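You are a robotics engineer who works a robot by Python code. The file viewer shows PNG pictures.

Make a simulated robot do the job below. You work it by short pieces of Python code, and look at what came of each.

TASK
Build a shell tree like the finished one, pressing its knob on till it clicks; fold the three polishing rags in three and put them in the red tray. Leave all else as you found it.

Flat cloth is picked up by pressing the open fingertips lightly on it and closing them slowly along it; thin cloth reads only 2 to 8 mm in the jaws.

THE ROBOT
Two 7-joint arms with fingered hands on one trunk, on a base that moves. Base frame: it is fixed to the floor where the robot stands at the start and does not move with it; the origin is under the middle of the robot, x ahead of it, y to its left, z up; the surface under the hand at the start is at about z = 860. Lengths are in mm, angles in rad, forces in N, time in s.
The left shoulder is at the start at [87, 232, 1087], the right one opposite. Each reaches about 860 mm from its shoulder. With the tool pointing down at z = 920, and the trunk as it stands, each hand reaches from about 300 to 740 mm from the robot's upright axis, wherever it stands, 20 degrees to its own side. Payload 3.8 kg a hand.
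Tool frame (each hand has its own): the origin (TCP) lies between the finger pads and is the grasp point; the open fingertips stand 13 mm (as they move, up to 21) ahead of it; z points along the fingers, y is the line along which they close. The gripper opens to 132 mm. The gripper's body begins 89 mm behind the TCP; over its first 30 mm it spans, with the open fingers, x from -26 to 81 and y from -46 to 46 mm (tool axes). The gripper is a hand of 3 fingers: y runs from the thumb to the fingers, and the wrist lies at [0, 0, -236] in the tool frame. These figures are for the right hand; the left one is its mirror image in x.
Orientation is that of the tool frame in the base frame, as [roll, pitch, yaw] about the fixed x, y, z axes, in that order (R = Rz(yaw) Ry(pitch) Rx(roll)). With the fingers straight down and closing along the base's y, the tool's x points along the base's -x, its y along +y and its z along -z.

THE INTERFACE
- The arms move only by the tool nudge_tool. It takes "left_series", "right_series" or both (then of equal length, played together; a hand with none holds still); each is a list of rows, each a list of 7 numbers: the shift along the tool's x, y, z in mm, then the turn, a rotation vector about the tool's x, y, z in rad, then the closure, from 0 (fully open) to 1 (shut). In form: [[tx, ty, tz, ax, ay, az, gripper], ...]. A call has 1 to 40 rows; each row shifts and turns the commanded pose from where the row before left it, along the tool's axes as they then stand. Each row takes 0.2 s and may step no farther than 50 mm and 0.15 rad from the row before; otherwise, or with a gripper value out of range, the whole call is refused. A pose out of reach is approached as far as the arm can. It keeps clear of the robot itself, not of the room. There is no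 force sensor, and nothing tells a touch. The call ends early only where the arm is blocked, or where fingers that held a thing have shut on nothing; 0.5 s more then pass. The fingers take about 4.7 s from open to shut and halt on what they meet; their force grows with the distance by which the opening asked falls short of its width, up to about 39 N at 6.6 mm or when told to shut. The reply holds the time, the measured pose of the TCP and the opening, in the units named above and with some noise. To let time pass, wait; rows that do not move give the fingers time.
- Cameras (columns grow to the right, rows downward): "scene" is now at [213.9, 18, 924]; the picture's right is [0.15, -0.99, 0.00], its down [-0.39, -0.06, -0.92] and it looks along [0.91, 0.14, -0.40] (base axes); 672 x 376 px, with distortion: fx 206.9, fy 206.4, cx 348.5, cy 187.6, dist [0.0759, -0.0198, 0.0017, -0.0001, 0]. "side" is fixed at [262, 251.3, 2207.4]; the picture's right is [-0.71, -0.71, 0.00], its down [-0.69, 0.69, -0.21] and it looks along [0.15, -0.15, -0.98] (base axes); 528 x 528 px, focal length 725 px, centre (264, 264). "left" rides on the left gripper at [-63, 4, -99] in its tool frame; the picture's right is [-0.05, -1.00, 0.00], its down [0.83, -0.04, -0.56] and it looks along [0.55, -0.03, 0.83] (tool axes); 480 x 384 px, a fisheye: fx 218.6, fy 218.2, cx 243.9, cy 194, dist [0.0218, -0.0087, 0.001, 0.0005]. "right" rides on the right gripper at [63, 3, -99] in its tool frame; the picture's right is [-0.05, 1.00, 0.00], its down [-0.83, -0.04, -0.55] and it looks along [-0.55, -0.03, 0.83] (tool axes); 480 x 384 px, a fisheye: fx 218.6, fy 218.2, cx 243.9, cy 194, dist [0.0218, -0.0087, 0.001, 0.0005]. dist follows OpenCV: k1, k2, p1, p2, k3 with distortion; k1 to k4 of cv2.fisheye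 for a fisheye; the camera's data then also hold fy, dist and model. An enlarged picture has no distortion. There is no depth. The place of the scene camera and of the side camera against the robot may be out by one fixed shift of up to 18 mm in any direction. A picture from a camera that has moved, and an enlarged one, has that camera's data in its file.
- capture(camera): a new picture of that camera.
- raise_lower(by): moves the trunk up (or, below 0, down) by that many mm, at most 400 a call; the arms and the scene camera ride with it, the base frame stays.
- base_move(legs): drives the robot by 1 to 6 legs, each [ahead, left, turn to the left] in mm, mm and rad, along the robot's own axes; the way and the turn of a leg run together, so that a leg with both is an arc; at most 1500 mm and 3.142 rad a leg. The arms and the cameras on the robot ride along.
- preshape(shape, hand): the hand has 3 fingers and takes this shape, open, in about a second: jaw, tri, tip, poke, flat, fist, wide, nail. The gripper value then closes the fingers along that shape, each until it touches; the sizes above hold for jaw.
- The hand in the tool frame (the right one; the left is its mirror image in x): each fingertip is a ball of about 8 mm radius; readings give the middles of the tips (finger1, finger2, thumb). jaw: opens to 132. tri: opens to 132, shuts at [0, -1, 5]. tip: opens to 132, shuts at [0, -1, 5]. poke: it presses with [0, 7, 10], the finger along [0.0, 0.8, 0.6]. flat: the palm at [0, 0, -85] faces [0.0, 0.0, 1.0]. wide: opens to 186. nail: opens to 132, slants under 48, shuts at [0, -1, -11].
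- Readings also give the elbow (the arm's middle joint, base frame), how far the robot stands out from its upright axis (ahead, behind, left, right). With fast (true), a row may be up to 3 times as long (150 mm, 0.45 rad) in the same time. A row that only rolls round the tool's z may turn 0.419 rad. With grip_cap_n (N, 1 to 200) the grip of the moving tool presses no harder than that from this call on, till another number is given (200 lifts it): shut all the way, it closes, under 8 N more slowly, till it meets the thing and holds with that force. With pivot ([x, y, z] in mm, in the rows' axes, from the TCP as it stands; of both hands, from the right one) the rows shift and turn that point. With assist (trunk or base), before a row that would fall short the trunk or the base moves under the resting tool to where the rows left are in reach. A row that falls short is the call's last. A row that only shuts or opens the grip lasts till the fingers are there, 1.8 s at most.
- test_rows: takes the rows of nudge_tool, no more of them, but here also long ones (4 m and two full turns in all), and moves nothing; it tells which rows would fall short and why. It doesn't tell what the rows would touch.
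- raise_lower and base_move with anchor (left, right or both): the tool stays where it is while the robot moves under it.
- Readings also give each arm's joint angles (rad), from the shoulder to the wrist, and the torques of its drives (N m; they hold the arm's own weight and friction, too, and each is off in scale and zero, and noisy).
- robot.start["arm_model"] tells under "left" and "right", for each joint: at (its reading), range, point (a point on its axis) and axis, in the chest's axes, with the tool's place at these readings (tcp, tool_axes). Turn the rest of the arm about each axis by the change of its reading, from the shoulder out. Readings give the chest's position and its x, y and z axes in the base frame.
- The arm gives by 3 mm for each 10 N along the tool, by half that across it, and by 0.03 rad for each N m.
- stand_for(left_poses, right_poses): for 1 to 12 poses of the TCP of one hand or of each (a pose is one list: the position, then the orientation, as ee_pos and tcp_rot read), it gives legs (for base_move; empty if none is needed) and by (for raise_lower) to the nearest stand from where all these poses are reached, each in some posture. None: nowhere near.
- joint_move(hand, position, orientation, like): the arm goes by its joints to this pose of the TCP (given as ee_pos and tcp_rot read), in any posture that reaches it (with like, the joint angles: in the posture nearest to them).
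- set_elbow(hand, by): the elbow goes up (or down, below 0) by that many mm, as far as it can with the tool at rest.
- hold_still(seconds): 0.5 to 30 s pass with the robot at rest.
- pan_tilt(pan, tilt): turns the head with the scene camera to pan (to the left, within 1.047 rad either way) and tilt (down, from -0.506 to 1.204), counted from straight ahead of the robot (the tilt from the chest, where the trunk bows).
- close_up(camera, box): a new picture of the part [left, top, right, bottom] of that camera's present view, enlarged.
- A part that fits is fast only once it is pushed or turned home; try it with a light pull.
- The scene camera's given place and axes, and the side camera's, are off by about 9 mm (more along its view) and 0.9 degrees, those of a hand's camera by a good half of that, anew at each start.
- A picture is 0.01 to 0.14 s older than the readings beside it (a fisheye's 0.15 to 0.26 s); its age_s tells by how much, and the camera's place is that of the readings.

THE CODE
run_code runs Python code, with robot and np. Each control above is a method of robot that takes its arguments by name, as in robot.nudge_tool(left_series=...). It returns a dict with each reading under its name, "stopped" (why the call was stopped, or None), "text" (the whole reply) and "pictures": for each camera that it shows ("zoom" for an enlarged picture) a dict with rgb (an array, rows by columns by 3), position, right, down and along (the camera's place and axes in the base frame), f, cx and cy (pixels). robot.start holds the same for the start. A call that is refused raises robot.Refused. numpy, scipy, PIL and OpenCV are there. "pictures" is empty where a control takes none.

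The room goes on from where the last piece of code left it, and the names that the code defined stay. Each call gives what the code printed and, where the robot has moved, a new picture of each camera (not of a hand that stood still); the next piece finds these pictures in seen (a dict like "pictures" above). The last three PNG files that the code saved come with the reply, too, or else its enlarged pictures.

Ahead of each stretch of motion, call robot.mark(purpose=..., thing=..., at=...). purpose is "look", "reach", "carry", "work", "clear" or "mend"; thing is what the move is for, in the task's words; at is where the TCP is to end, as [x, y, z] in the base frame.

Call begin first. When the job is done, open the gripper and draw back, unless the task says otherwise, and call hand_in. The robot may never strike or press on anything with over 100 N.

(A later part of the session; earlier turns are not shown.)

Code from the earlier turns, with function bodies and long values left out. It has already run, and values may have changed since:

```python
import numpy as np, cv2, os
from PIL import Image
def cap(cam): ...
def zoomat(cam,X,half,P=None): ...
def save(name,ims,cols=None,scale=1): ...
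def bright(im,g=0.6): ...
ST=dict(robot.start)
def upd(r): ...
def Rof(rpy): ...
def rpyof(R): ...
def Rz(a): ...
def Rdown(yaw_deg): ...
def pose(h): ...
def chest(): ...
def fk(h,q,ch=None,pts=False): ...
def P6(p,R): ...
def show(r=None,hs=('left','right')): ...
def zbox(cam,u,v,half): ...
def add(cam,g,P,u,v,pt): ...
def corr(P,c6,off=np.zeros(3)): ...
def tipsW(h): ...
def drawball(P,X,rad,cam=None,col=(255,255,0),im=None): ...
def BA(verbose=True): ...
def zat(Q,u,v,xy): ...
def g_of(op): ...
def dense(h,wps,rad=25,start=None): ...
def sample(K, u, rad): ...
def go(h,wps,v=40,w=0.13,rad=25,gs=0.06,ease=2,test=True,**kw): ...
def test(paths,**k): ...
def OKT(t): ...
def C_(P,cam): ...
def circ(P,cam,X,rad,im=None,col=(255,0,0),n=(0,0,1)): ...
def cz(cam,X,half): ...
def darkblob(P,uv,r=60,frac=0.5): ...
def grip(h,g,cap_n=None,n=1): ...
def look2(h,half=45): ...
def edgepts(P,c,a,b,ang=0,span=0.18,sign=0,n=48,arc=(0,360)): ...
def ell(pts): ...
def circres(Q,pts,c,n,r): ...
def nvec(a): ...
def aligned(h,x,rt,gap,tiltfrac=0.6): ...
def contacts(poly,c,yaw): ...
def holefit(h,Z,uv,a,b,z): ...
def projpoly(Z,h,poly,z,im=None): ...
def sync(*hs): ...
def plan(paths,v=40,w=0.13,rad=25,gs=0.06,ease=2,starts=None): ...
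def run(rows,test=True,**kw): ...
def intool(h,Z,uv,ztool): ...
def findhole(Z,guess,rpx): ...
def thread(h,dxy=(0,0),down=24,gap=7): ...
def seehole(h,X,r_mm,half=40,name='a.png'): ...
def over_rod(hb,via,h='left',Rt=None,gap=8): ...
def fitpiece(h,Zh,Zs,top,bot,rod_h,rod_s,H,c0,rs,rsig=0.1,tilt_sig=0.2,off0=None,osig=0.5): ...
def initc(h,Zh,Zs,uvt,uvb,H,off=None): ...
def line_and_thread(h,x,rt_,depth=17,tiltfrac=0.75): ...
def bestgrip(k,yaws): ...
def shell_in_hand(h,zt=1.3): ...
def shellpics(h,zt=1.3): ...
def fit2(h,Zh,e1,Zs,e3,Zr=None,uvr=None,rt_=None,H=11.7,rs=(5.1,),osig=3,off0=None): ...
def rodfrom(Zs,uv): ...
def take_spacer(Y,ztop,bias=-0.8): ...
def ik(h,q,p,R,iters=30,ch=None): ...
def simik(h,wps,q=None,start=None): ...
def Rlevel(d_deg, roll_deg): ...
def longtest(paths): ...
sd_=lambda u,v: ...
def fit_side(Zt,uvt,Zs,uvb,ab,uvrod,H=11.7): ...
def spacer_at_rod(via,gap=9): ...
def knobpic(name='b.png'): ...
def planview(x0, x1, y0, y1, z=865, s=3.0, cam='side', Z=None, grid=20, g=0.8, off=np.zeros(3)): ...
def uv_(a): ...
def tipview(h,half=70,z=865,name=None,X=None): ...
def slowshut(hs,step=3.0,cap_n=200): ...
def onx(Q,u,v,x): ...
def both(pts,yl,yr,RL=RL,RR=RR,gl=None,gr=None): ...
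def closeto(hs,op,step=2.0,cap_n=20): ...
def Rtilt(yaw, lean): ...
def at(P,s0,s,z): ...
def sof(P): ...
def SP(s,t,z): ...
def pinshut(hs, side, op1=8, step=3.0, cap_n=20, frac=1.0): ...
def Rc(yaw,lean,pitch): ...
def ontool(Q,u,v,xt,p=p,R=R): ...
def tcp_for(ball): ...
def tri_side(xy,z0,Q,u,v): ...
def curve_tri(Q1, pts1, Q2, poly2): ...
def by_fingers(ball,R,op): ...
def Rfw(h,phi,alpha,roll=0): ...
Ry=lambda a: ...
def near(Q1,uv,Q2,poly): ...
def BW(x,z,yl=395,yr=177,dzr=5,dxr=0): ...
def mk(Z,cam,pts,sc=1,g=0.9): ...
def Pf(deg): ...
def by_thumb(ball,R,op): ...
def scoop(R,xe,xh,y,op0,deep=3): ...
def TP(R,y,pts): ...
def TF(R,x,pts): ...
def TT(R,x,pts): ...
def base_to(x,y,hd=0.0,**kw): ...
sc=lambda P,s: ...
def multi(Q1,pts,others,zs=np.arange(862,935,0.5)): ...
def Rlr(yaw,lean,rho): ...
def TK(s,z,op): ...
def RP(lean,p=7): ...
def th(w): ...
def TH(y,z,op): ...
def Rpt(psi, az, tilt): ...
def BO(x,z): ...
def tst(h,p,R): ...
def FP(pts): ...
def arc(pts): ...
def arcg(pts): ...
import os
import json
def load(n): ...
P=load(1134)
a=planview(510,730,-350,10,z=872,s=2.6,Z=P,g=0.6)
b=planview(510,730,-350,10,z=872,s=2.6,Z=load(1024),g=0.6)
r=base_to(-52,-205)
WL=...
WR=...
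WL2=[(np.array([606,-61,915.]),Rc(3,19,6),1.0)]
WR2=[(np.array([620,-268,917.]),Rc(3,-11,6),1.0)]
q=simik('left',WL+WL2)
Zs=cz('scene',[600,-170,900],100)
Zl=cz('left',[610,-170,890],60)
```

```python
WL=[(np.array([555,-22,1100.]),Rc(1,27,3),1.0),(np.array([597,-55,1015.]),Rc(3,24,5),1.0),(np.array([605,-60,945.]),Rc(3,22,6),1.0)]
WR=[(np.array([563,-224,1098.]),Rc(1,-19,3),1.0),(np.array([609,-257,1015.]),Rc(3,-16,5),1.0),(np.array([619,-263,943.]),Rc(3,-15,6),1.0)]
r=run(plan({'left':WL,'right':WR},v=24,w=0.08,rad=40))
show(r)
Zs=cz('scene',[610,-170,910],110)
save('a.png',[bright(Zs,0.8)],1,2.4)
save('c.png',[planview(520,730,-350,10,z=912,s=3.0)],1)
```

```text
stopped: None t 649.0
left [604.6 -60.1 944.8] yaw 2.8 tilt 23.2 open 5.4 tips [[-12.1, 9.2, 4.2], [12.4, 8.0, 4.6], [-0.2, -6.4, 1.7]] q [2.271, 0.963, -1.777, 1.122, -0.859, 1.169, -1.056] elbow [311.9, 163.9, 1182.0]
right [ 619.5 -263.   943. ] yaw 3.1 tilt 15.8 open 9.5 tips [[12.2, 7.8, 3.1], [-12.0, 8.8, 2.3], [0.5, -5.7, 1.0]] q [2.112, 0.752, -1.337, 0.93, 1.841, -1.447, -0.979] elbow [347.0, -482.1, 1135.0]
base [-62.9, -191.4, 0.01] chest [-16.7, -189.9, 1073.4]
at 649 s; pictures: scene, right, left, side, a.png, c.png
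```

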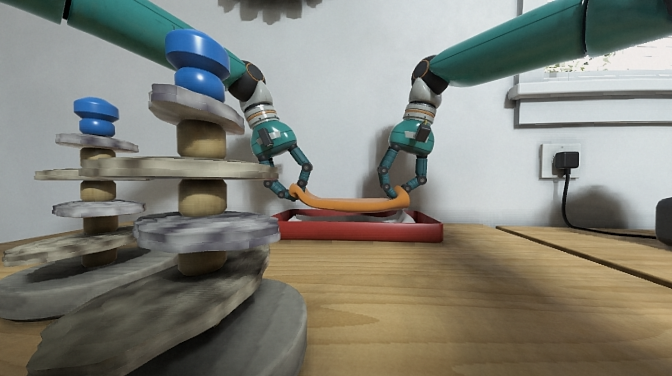

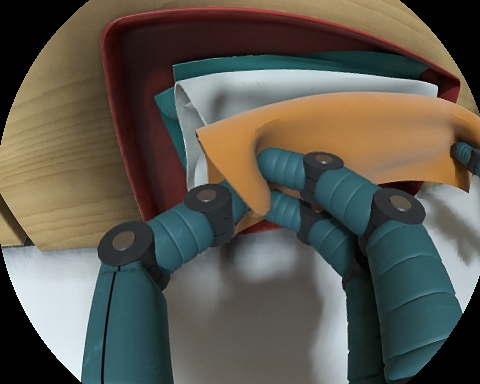

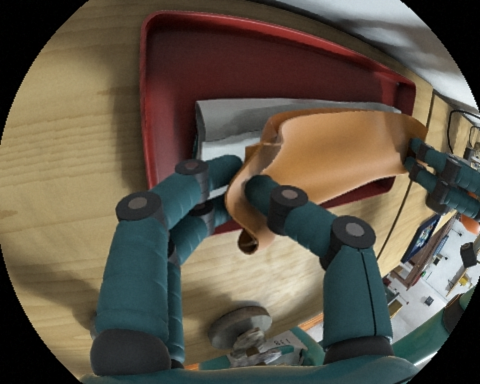

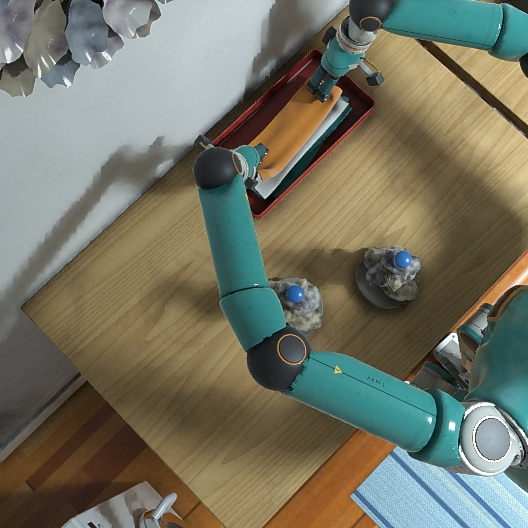

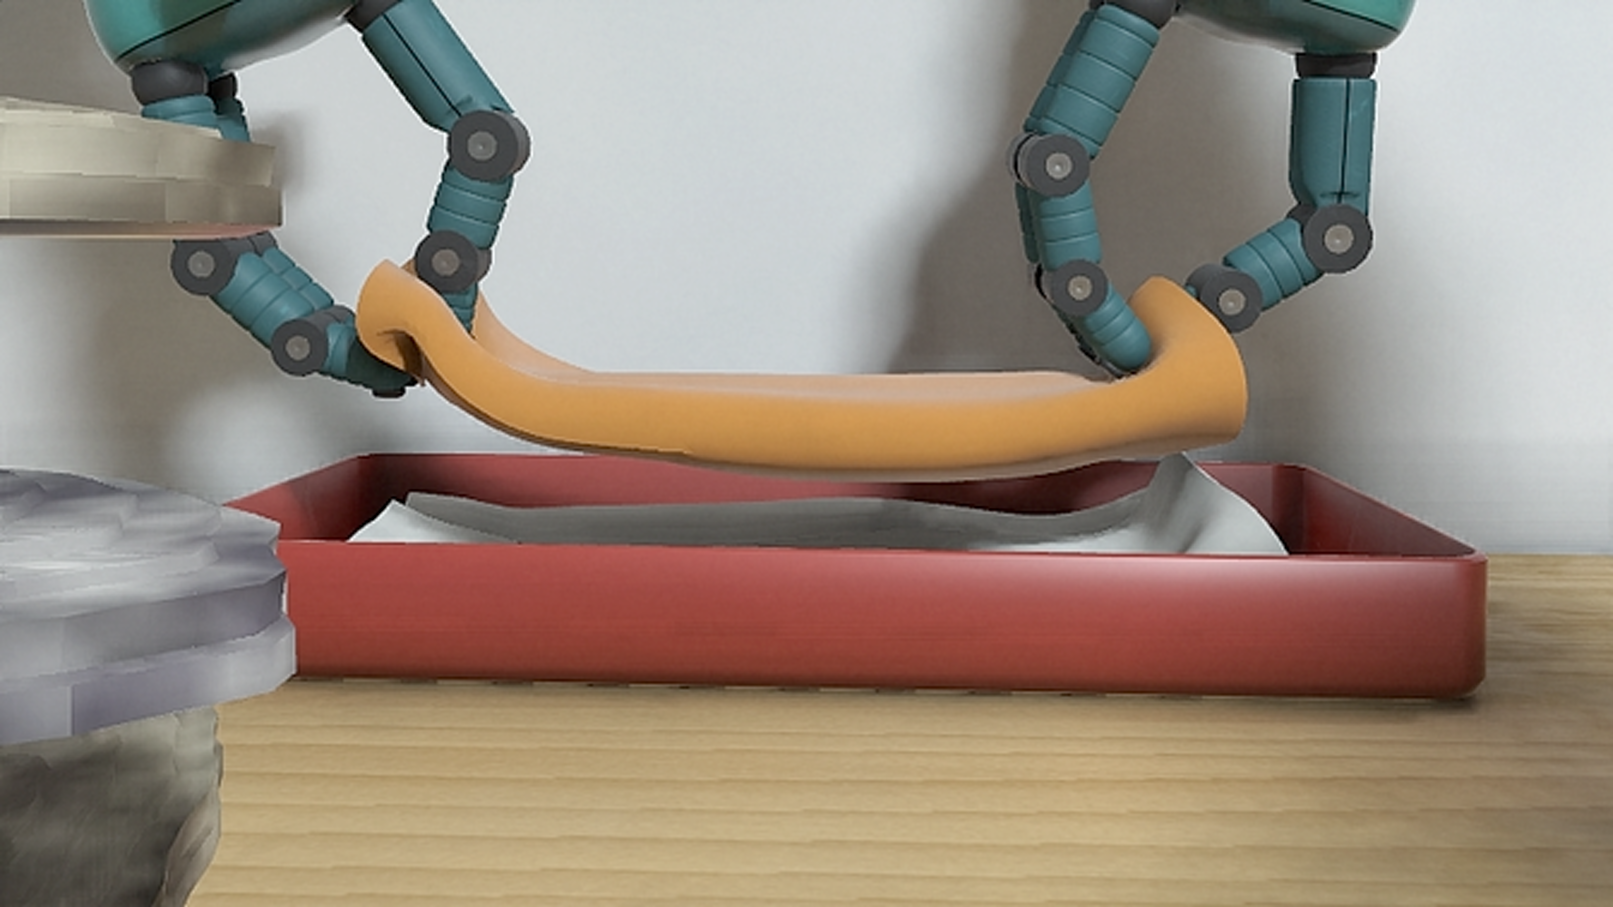

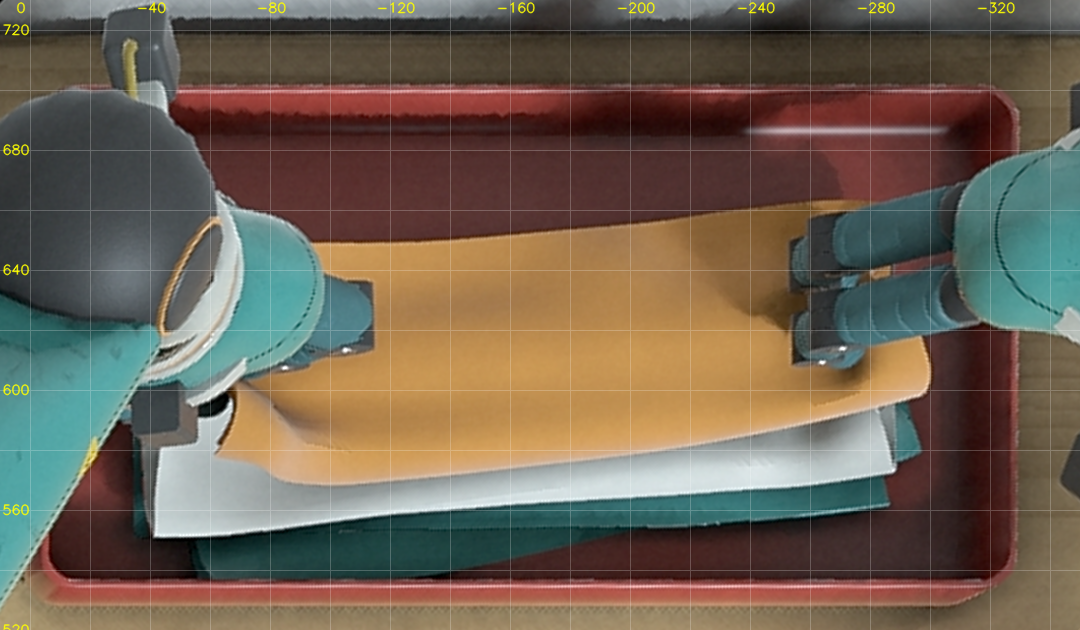

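```python
WL=[(np.array([603,-58,907.]),Rc(3,19,6),1.0)]; WR=[(np.array([617,-265,909.]),Rc(3,-11,6),1.0)]
r=run(plan({'left':WL,'right':WR},v=10,w=0.08,rad=10))
show(r)
Zs=cz('scene',[610,-170,905],110)
save('a.png',[bright(Zs,0.8)],1,2.4)
```

```text
stopped: None t 651.0
left [602.4 -58.5 906.6] yaw 2.9 tilt 20.3 open 5.4 tips [[-12.1, 9.2, 4.2], [12.4, 8.0, 4.6], [-0.2, -6.4, 1.7]] q [2.239, 0.944, -1.813, 1.162, -0.911, 1.11, -1.021] elbow [316.1, 161.1, 1171.9]
right [ 616.8 -263.8  908.2] yaw 2.9 tilt 12.4 open 8.8 tips [[12.2, 7.8, 3.1], [-12.4, 9.0, 3.7], [0.5, -5.7, 1.0]] q [2.096, 0.738, -1.417, 0.97, 1.82, -1.395, -0.939] elbow [348.0, -478.9, 1128.1]
base [-62.9, -191.4, 0.01] chest [-16.8, -190.0, 1073.8]
at 651 s; pictures: scene, right, left, side, a.png
```

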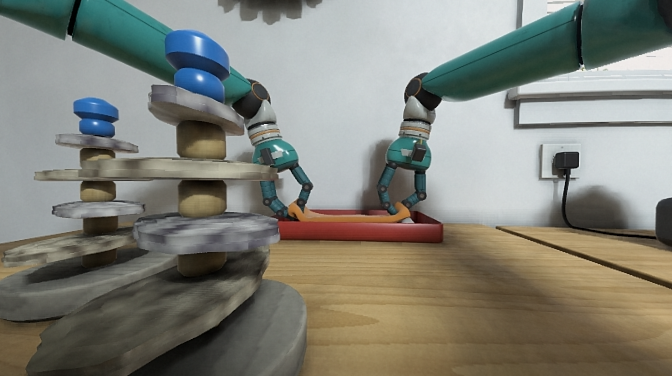

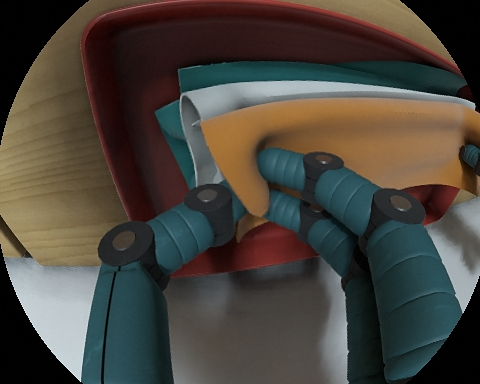

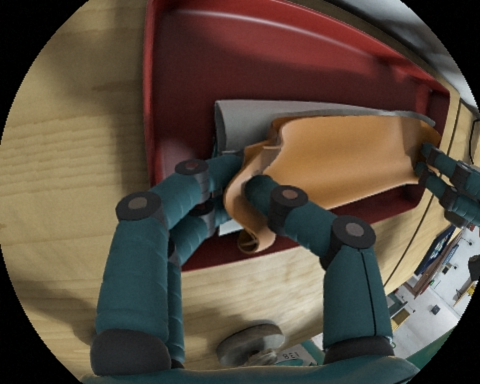

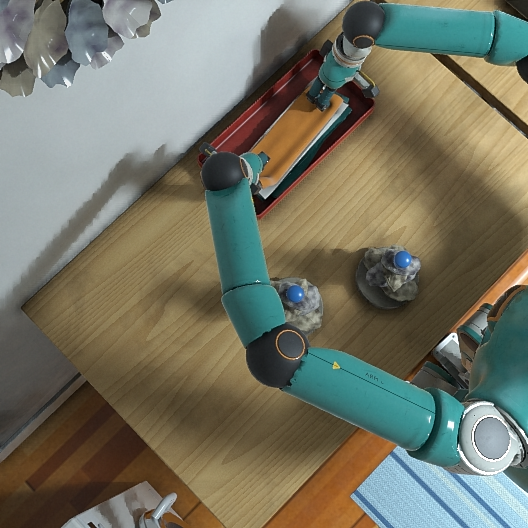

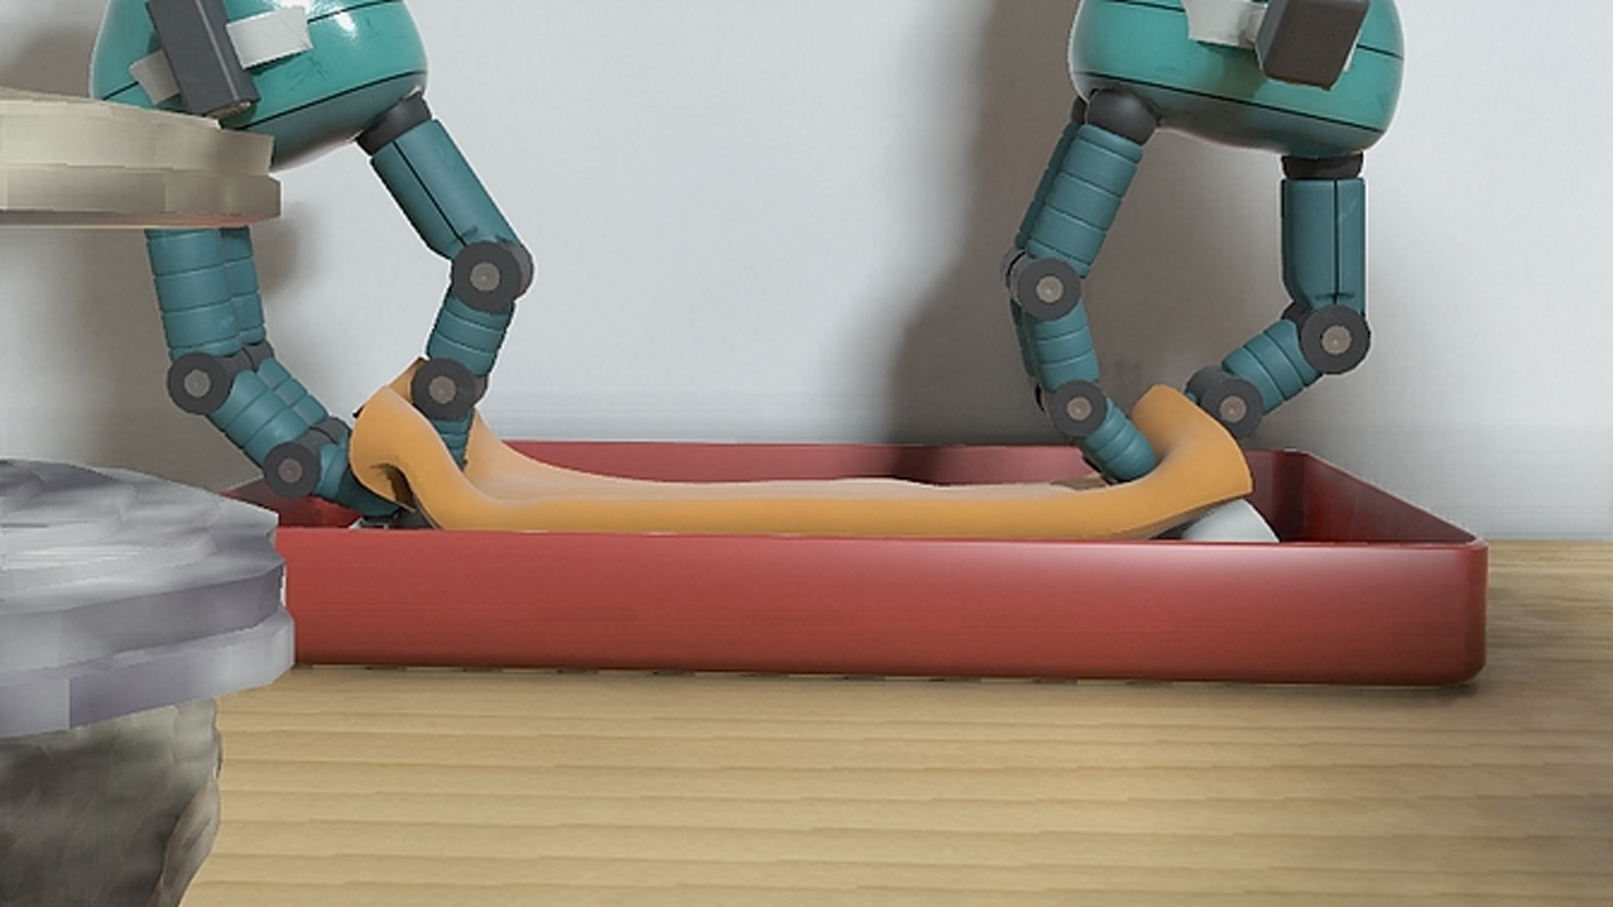

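```python
def rel(pts): return [(np.array([x,y,z],float),Rc(3,l,6),g_of(op)) for x,y,z,l,op in pts]
WL=rel([(603,-55,908,17,15),(603,-48,915,11,25),(603,-38,924,6,27),(602,-22,941,5,30),(596,-6,985,8,38)])
WR=rel([(617,-273,910,-10,17),(617,-286,914,-7,25),(617,-300,924,-4,27),(616,-315,942,-4,30),(610,-330,985,-7,38)])
longtest({'left':WL,'right':WR})
robot.mark(purpose='clear',thing='folded orange rag in the red tray',at=[610,-330,985])
r=run(plan({'left':WL,'right':WR},v=10,w=0.07,rad=5,gs=0.045))
show(r)
Zs=cz('scene',[610,-170,905],110)
save('a.png',[bright(Zs,0.8)],1,2.4)
save('c.png',[planview(520,730,-350,10,z=900,s=3.0)],1)
save('b.png',[bright(cap('left'),0.8),bright(cap('right'),0.8)],2,2)
```

```text
every row is in reach
left fingertips at the last pose, as now bent (base frame): [[608.0, 4.0, 981.0], [584.0, 1.0, 979.0], [596.0, -13.0, 984.0]]
right fingertips at the last pose, as now bent (base frame): [[598.0, -322.0, 982.0], [622.0, -320.0, 983.0], [611.0, -336.0, 983.0]]
stopped: None t 654.7
left [595.9  -6.3 985.3] yaw 2.9 tilt 10.1 open 35.4 tips [[-11.9, 25.8, 5.7], [11.5, 27.1, 6.7], [0.0, -27.8, 3.8]] q [2.417, 0.962, -1.89, 1.103, -0.969, 1.347, -1.005] elbow [299.9, 155.1, 1219.9]
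right [ 610.1 -330.   984.8] yaw 3.0 tilt 9.1 open 36.7 tips [[12.8, 27.5, 4.7], [-11.7, 25.6, 4.9], [-0.2, -27.6, 4.3]] q [2.189, 0.859, -1.384, 0.983, 1.812, -1.578, -0.995] elbow [333.9, -508.9, 1166.1]
base [-62.9, -191.4, 0.01] chest [-16.7, -190.1, 1074.1]
at 655 s; pictures: scene, right, left, side, a.png, c.png, b.png
```

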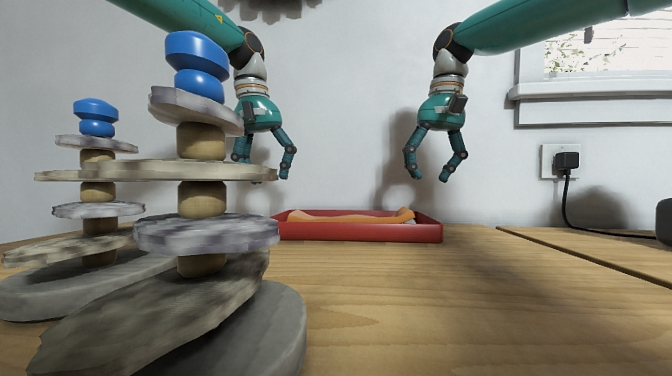

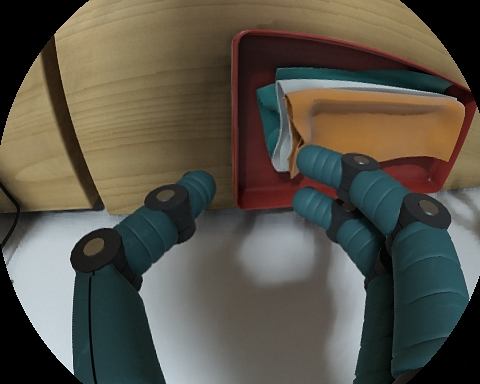

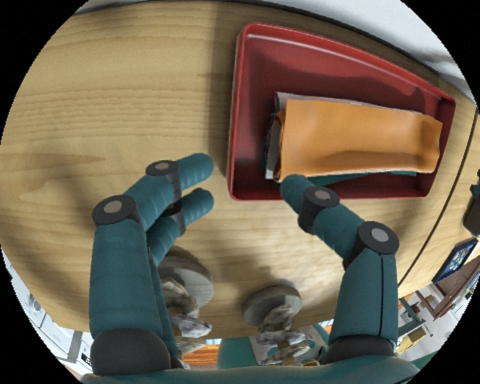

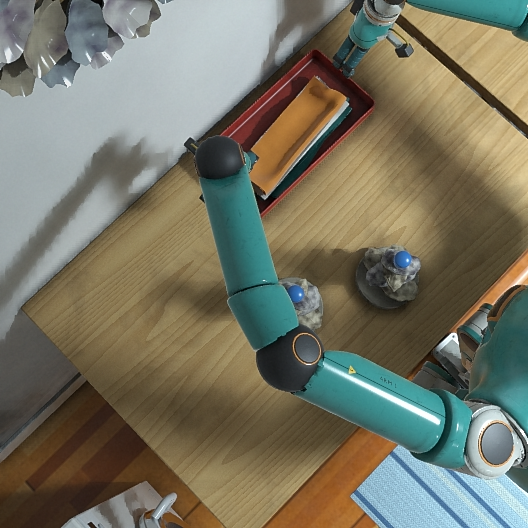

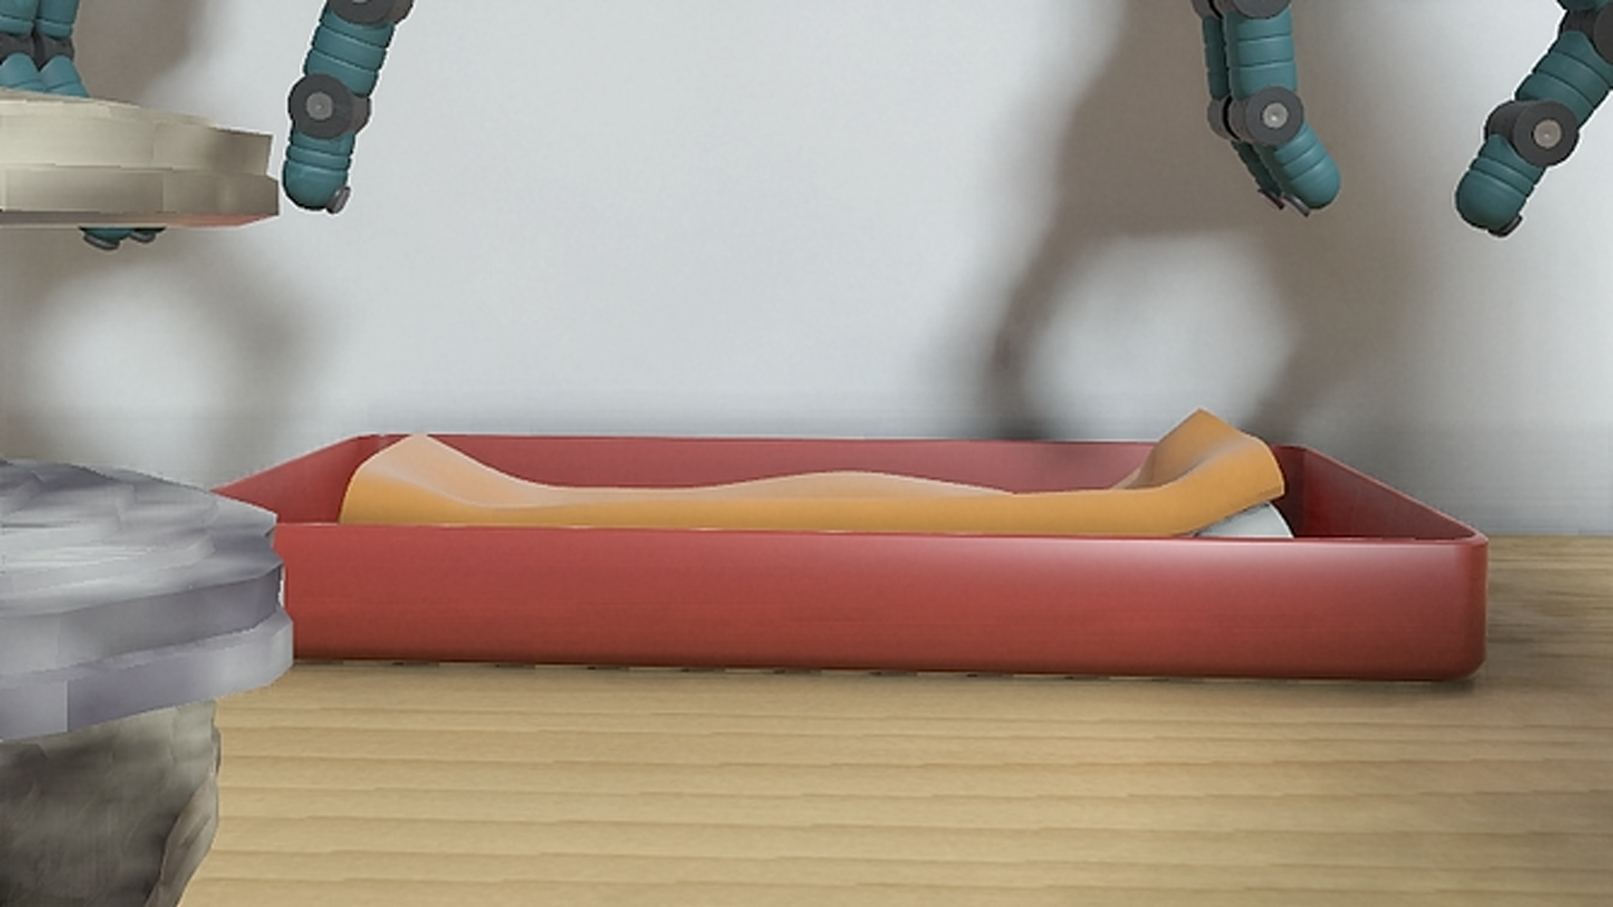

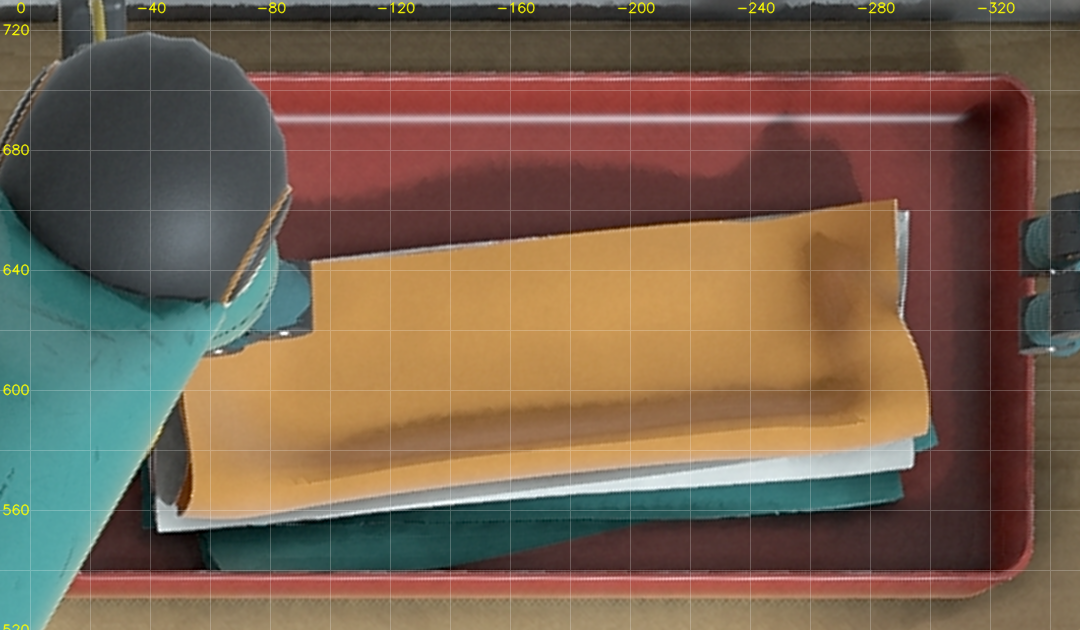

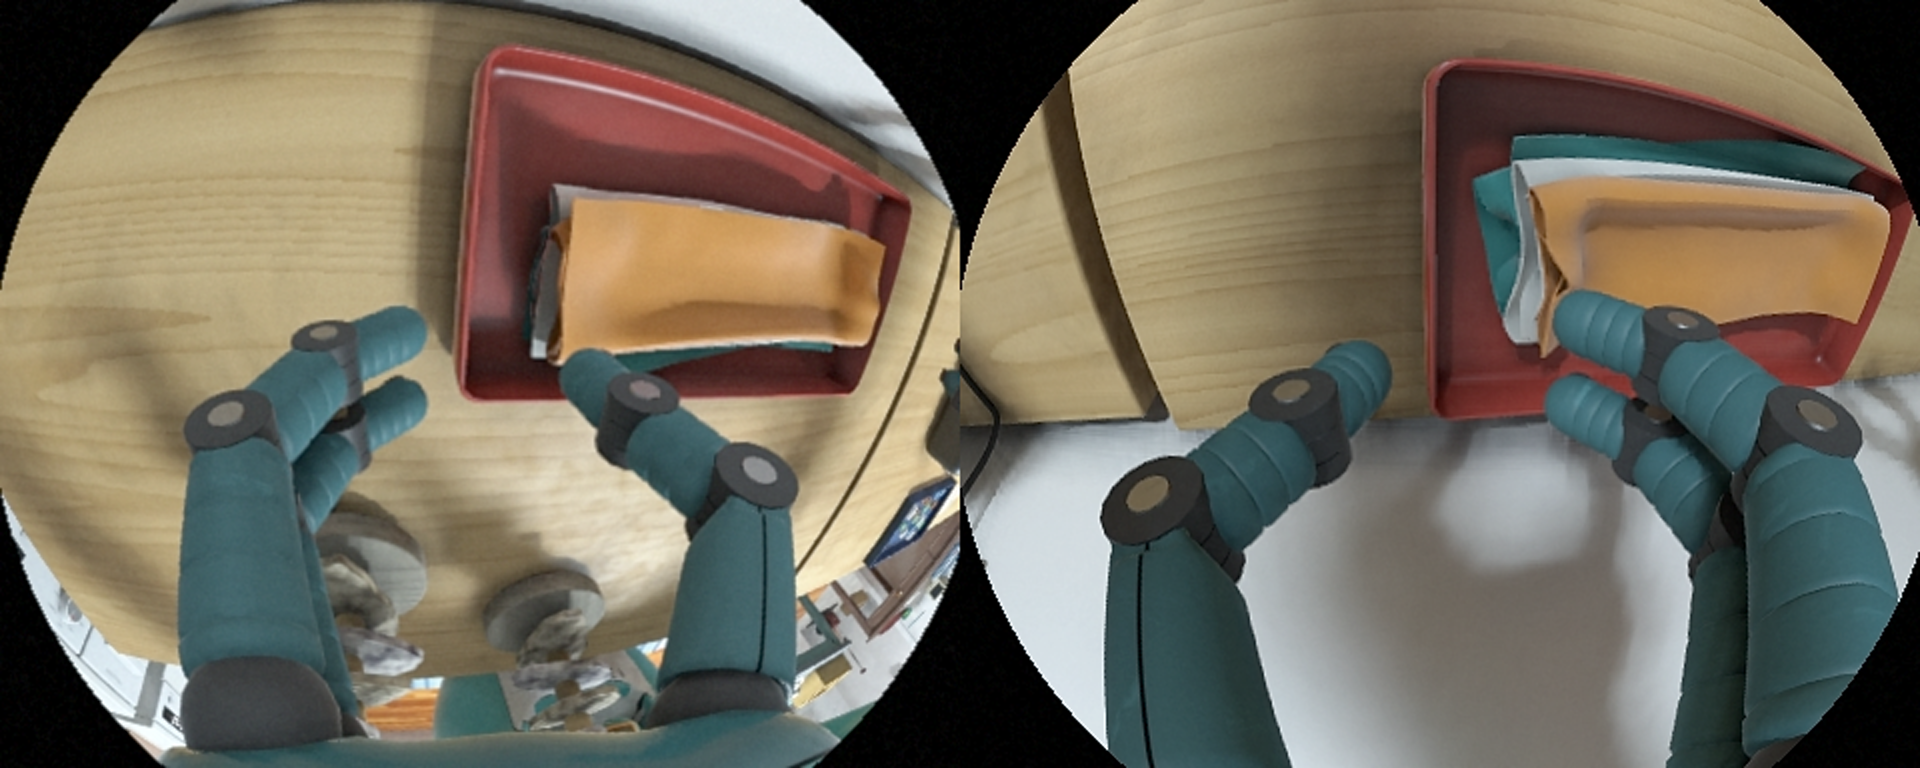

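```python
Zl=cz('left',[600,-50,890],48); Zr=cz('right',[615,-290,895],52)
save('a.png',[bright(Zl,0.7),bright(Zr,0.7)],2,1.9)
Zt=cz('scene',[330,-16,950],186)
save('b.png',[bright(cap('scene')['rgb'][:,:340],0.8)],1,2.6)
```

```text
at 655 s; pictures: a.png, b.png
```

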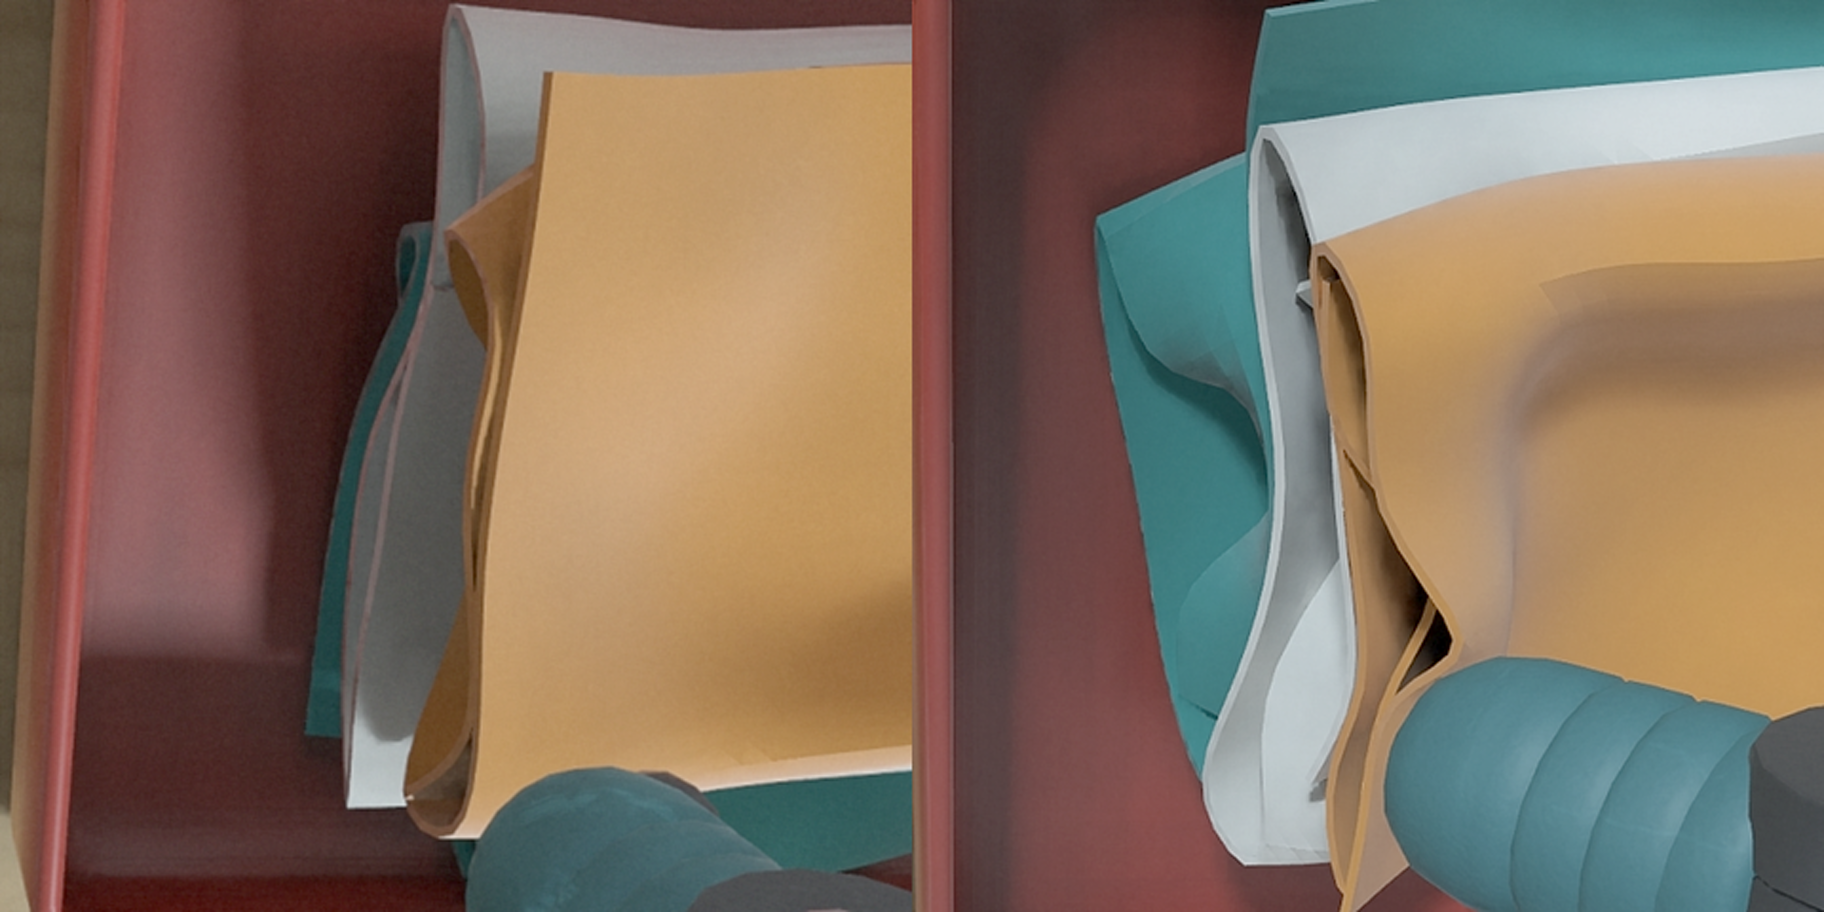

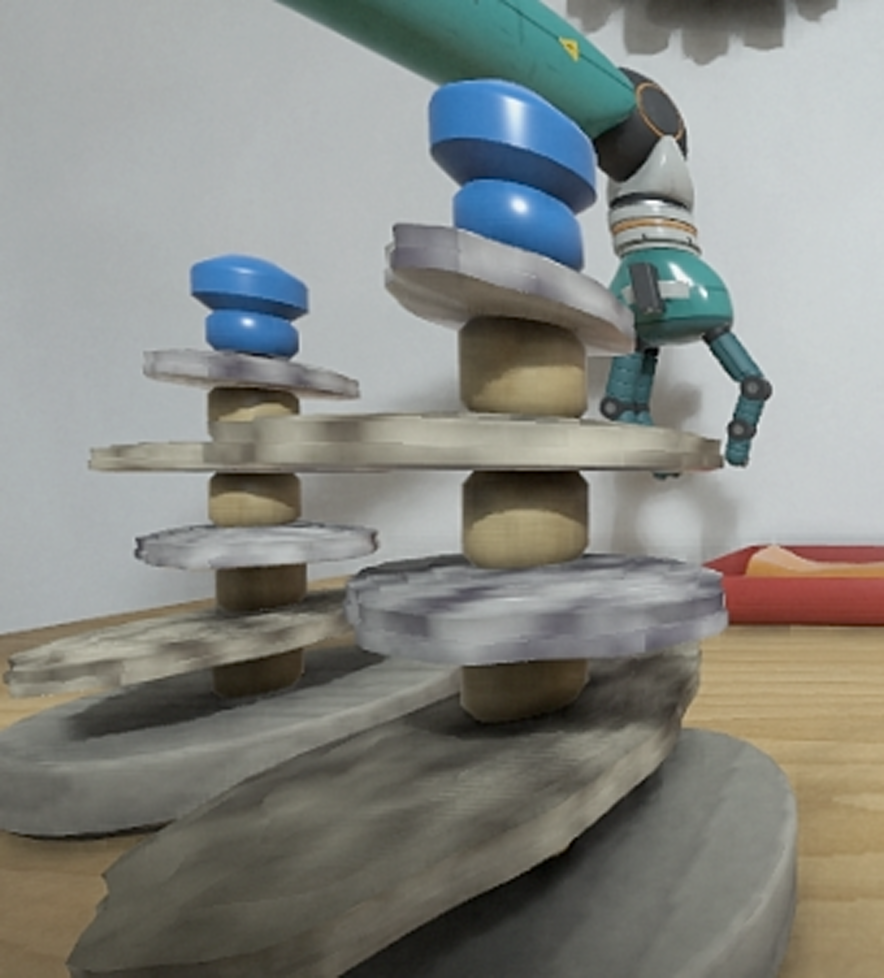

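```python
WL=[(np.array([575,25,1055.]),Rc(2,8,4),g_of(85)),(np.array([540,70,1125.]),Rc(0,6,2),0.0)]
WR=[(np.array([580,-352,1050.]),Rc(2,-7,4),g_of(85)),(np.array([530,-385,1110.]),Rc(0,-6,2),0.0)]
longtest({'left':WL,'right':WR})
robot.mark(purpose='clear',thing='red tray and shell tree',at=[530,-385,1110])
r=run(plan({'left':WL,'right':WR},v=16,w=0.07,rad=30,gs=0.05),grip_cap_n=200)
show(r)
save('c.png',[planview(220,730,-360,160,z=895,s=1.9)],1)
save('a.png',[bright(cz('scene',[610,-170,905],110),0.8)],1,2.0)
save('b.png',[np.array(Image.open('pics/000_side.png').convert('RGB')),cap('side')['rgb']],2,1.8)
```

```text
every row is in reach
left fingertips at the last pose, as now bent (base frame): [[552.0, 96.0, 1117.0], [528.0, 97.0, 1116.0], [540.0, 42.0, 1124.0]]
right fingertips at the last pose, as now bent (base frame): [[518.0, -357.0, 1107.0], [542.0, -358.0, 1108.0], [530.0, -412.0, 1103.0]]
stopped: None t 658.5
left [ 539.9   70.5 1125.5] yaw 0.2 tilt 6.6 open 131.9 tips [[-12.5, 73.8, 5.5], [12.2, 74.2, 4.9], [0.0, -75.2, 3.5]] q [2.62, 1.08, -1.859, 0.976, -0.948, 1.752, -1.164] elbow [258.0, 180.1, 1269.0]
right [ 529.7 -385.  1109.7] yaw 0.3 tilt 6.2 open 131.2 tips [[12.2, 73.9, 5.6], [-12.0, 74.3, 4.7], [0.0, -74.8, 3.6]] q [2.375, 1.068, -1.34, 1.148, 1.929, -1.861, -0.88] elbow [290.9, -558.7, 1225.0]
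base [-62.9, -191.4, 0.01] chest [-16.9, -189.8, 1074.4]
at 659 s; pictures: scene, right, left, side, c.png, a.png, b.png
```

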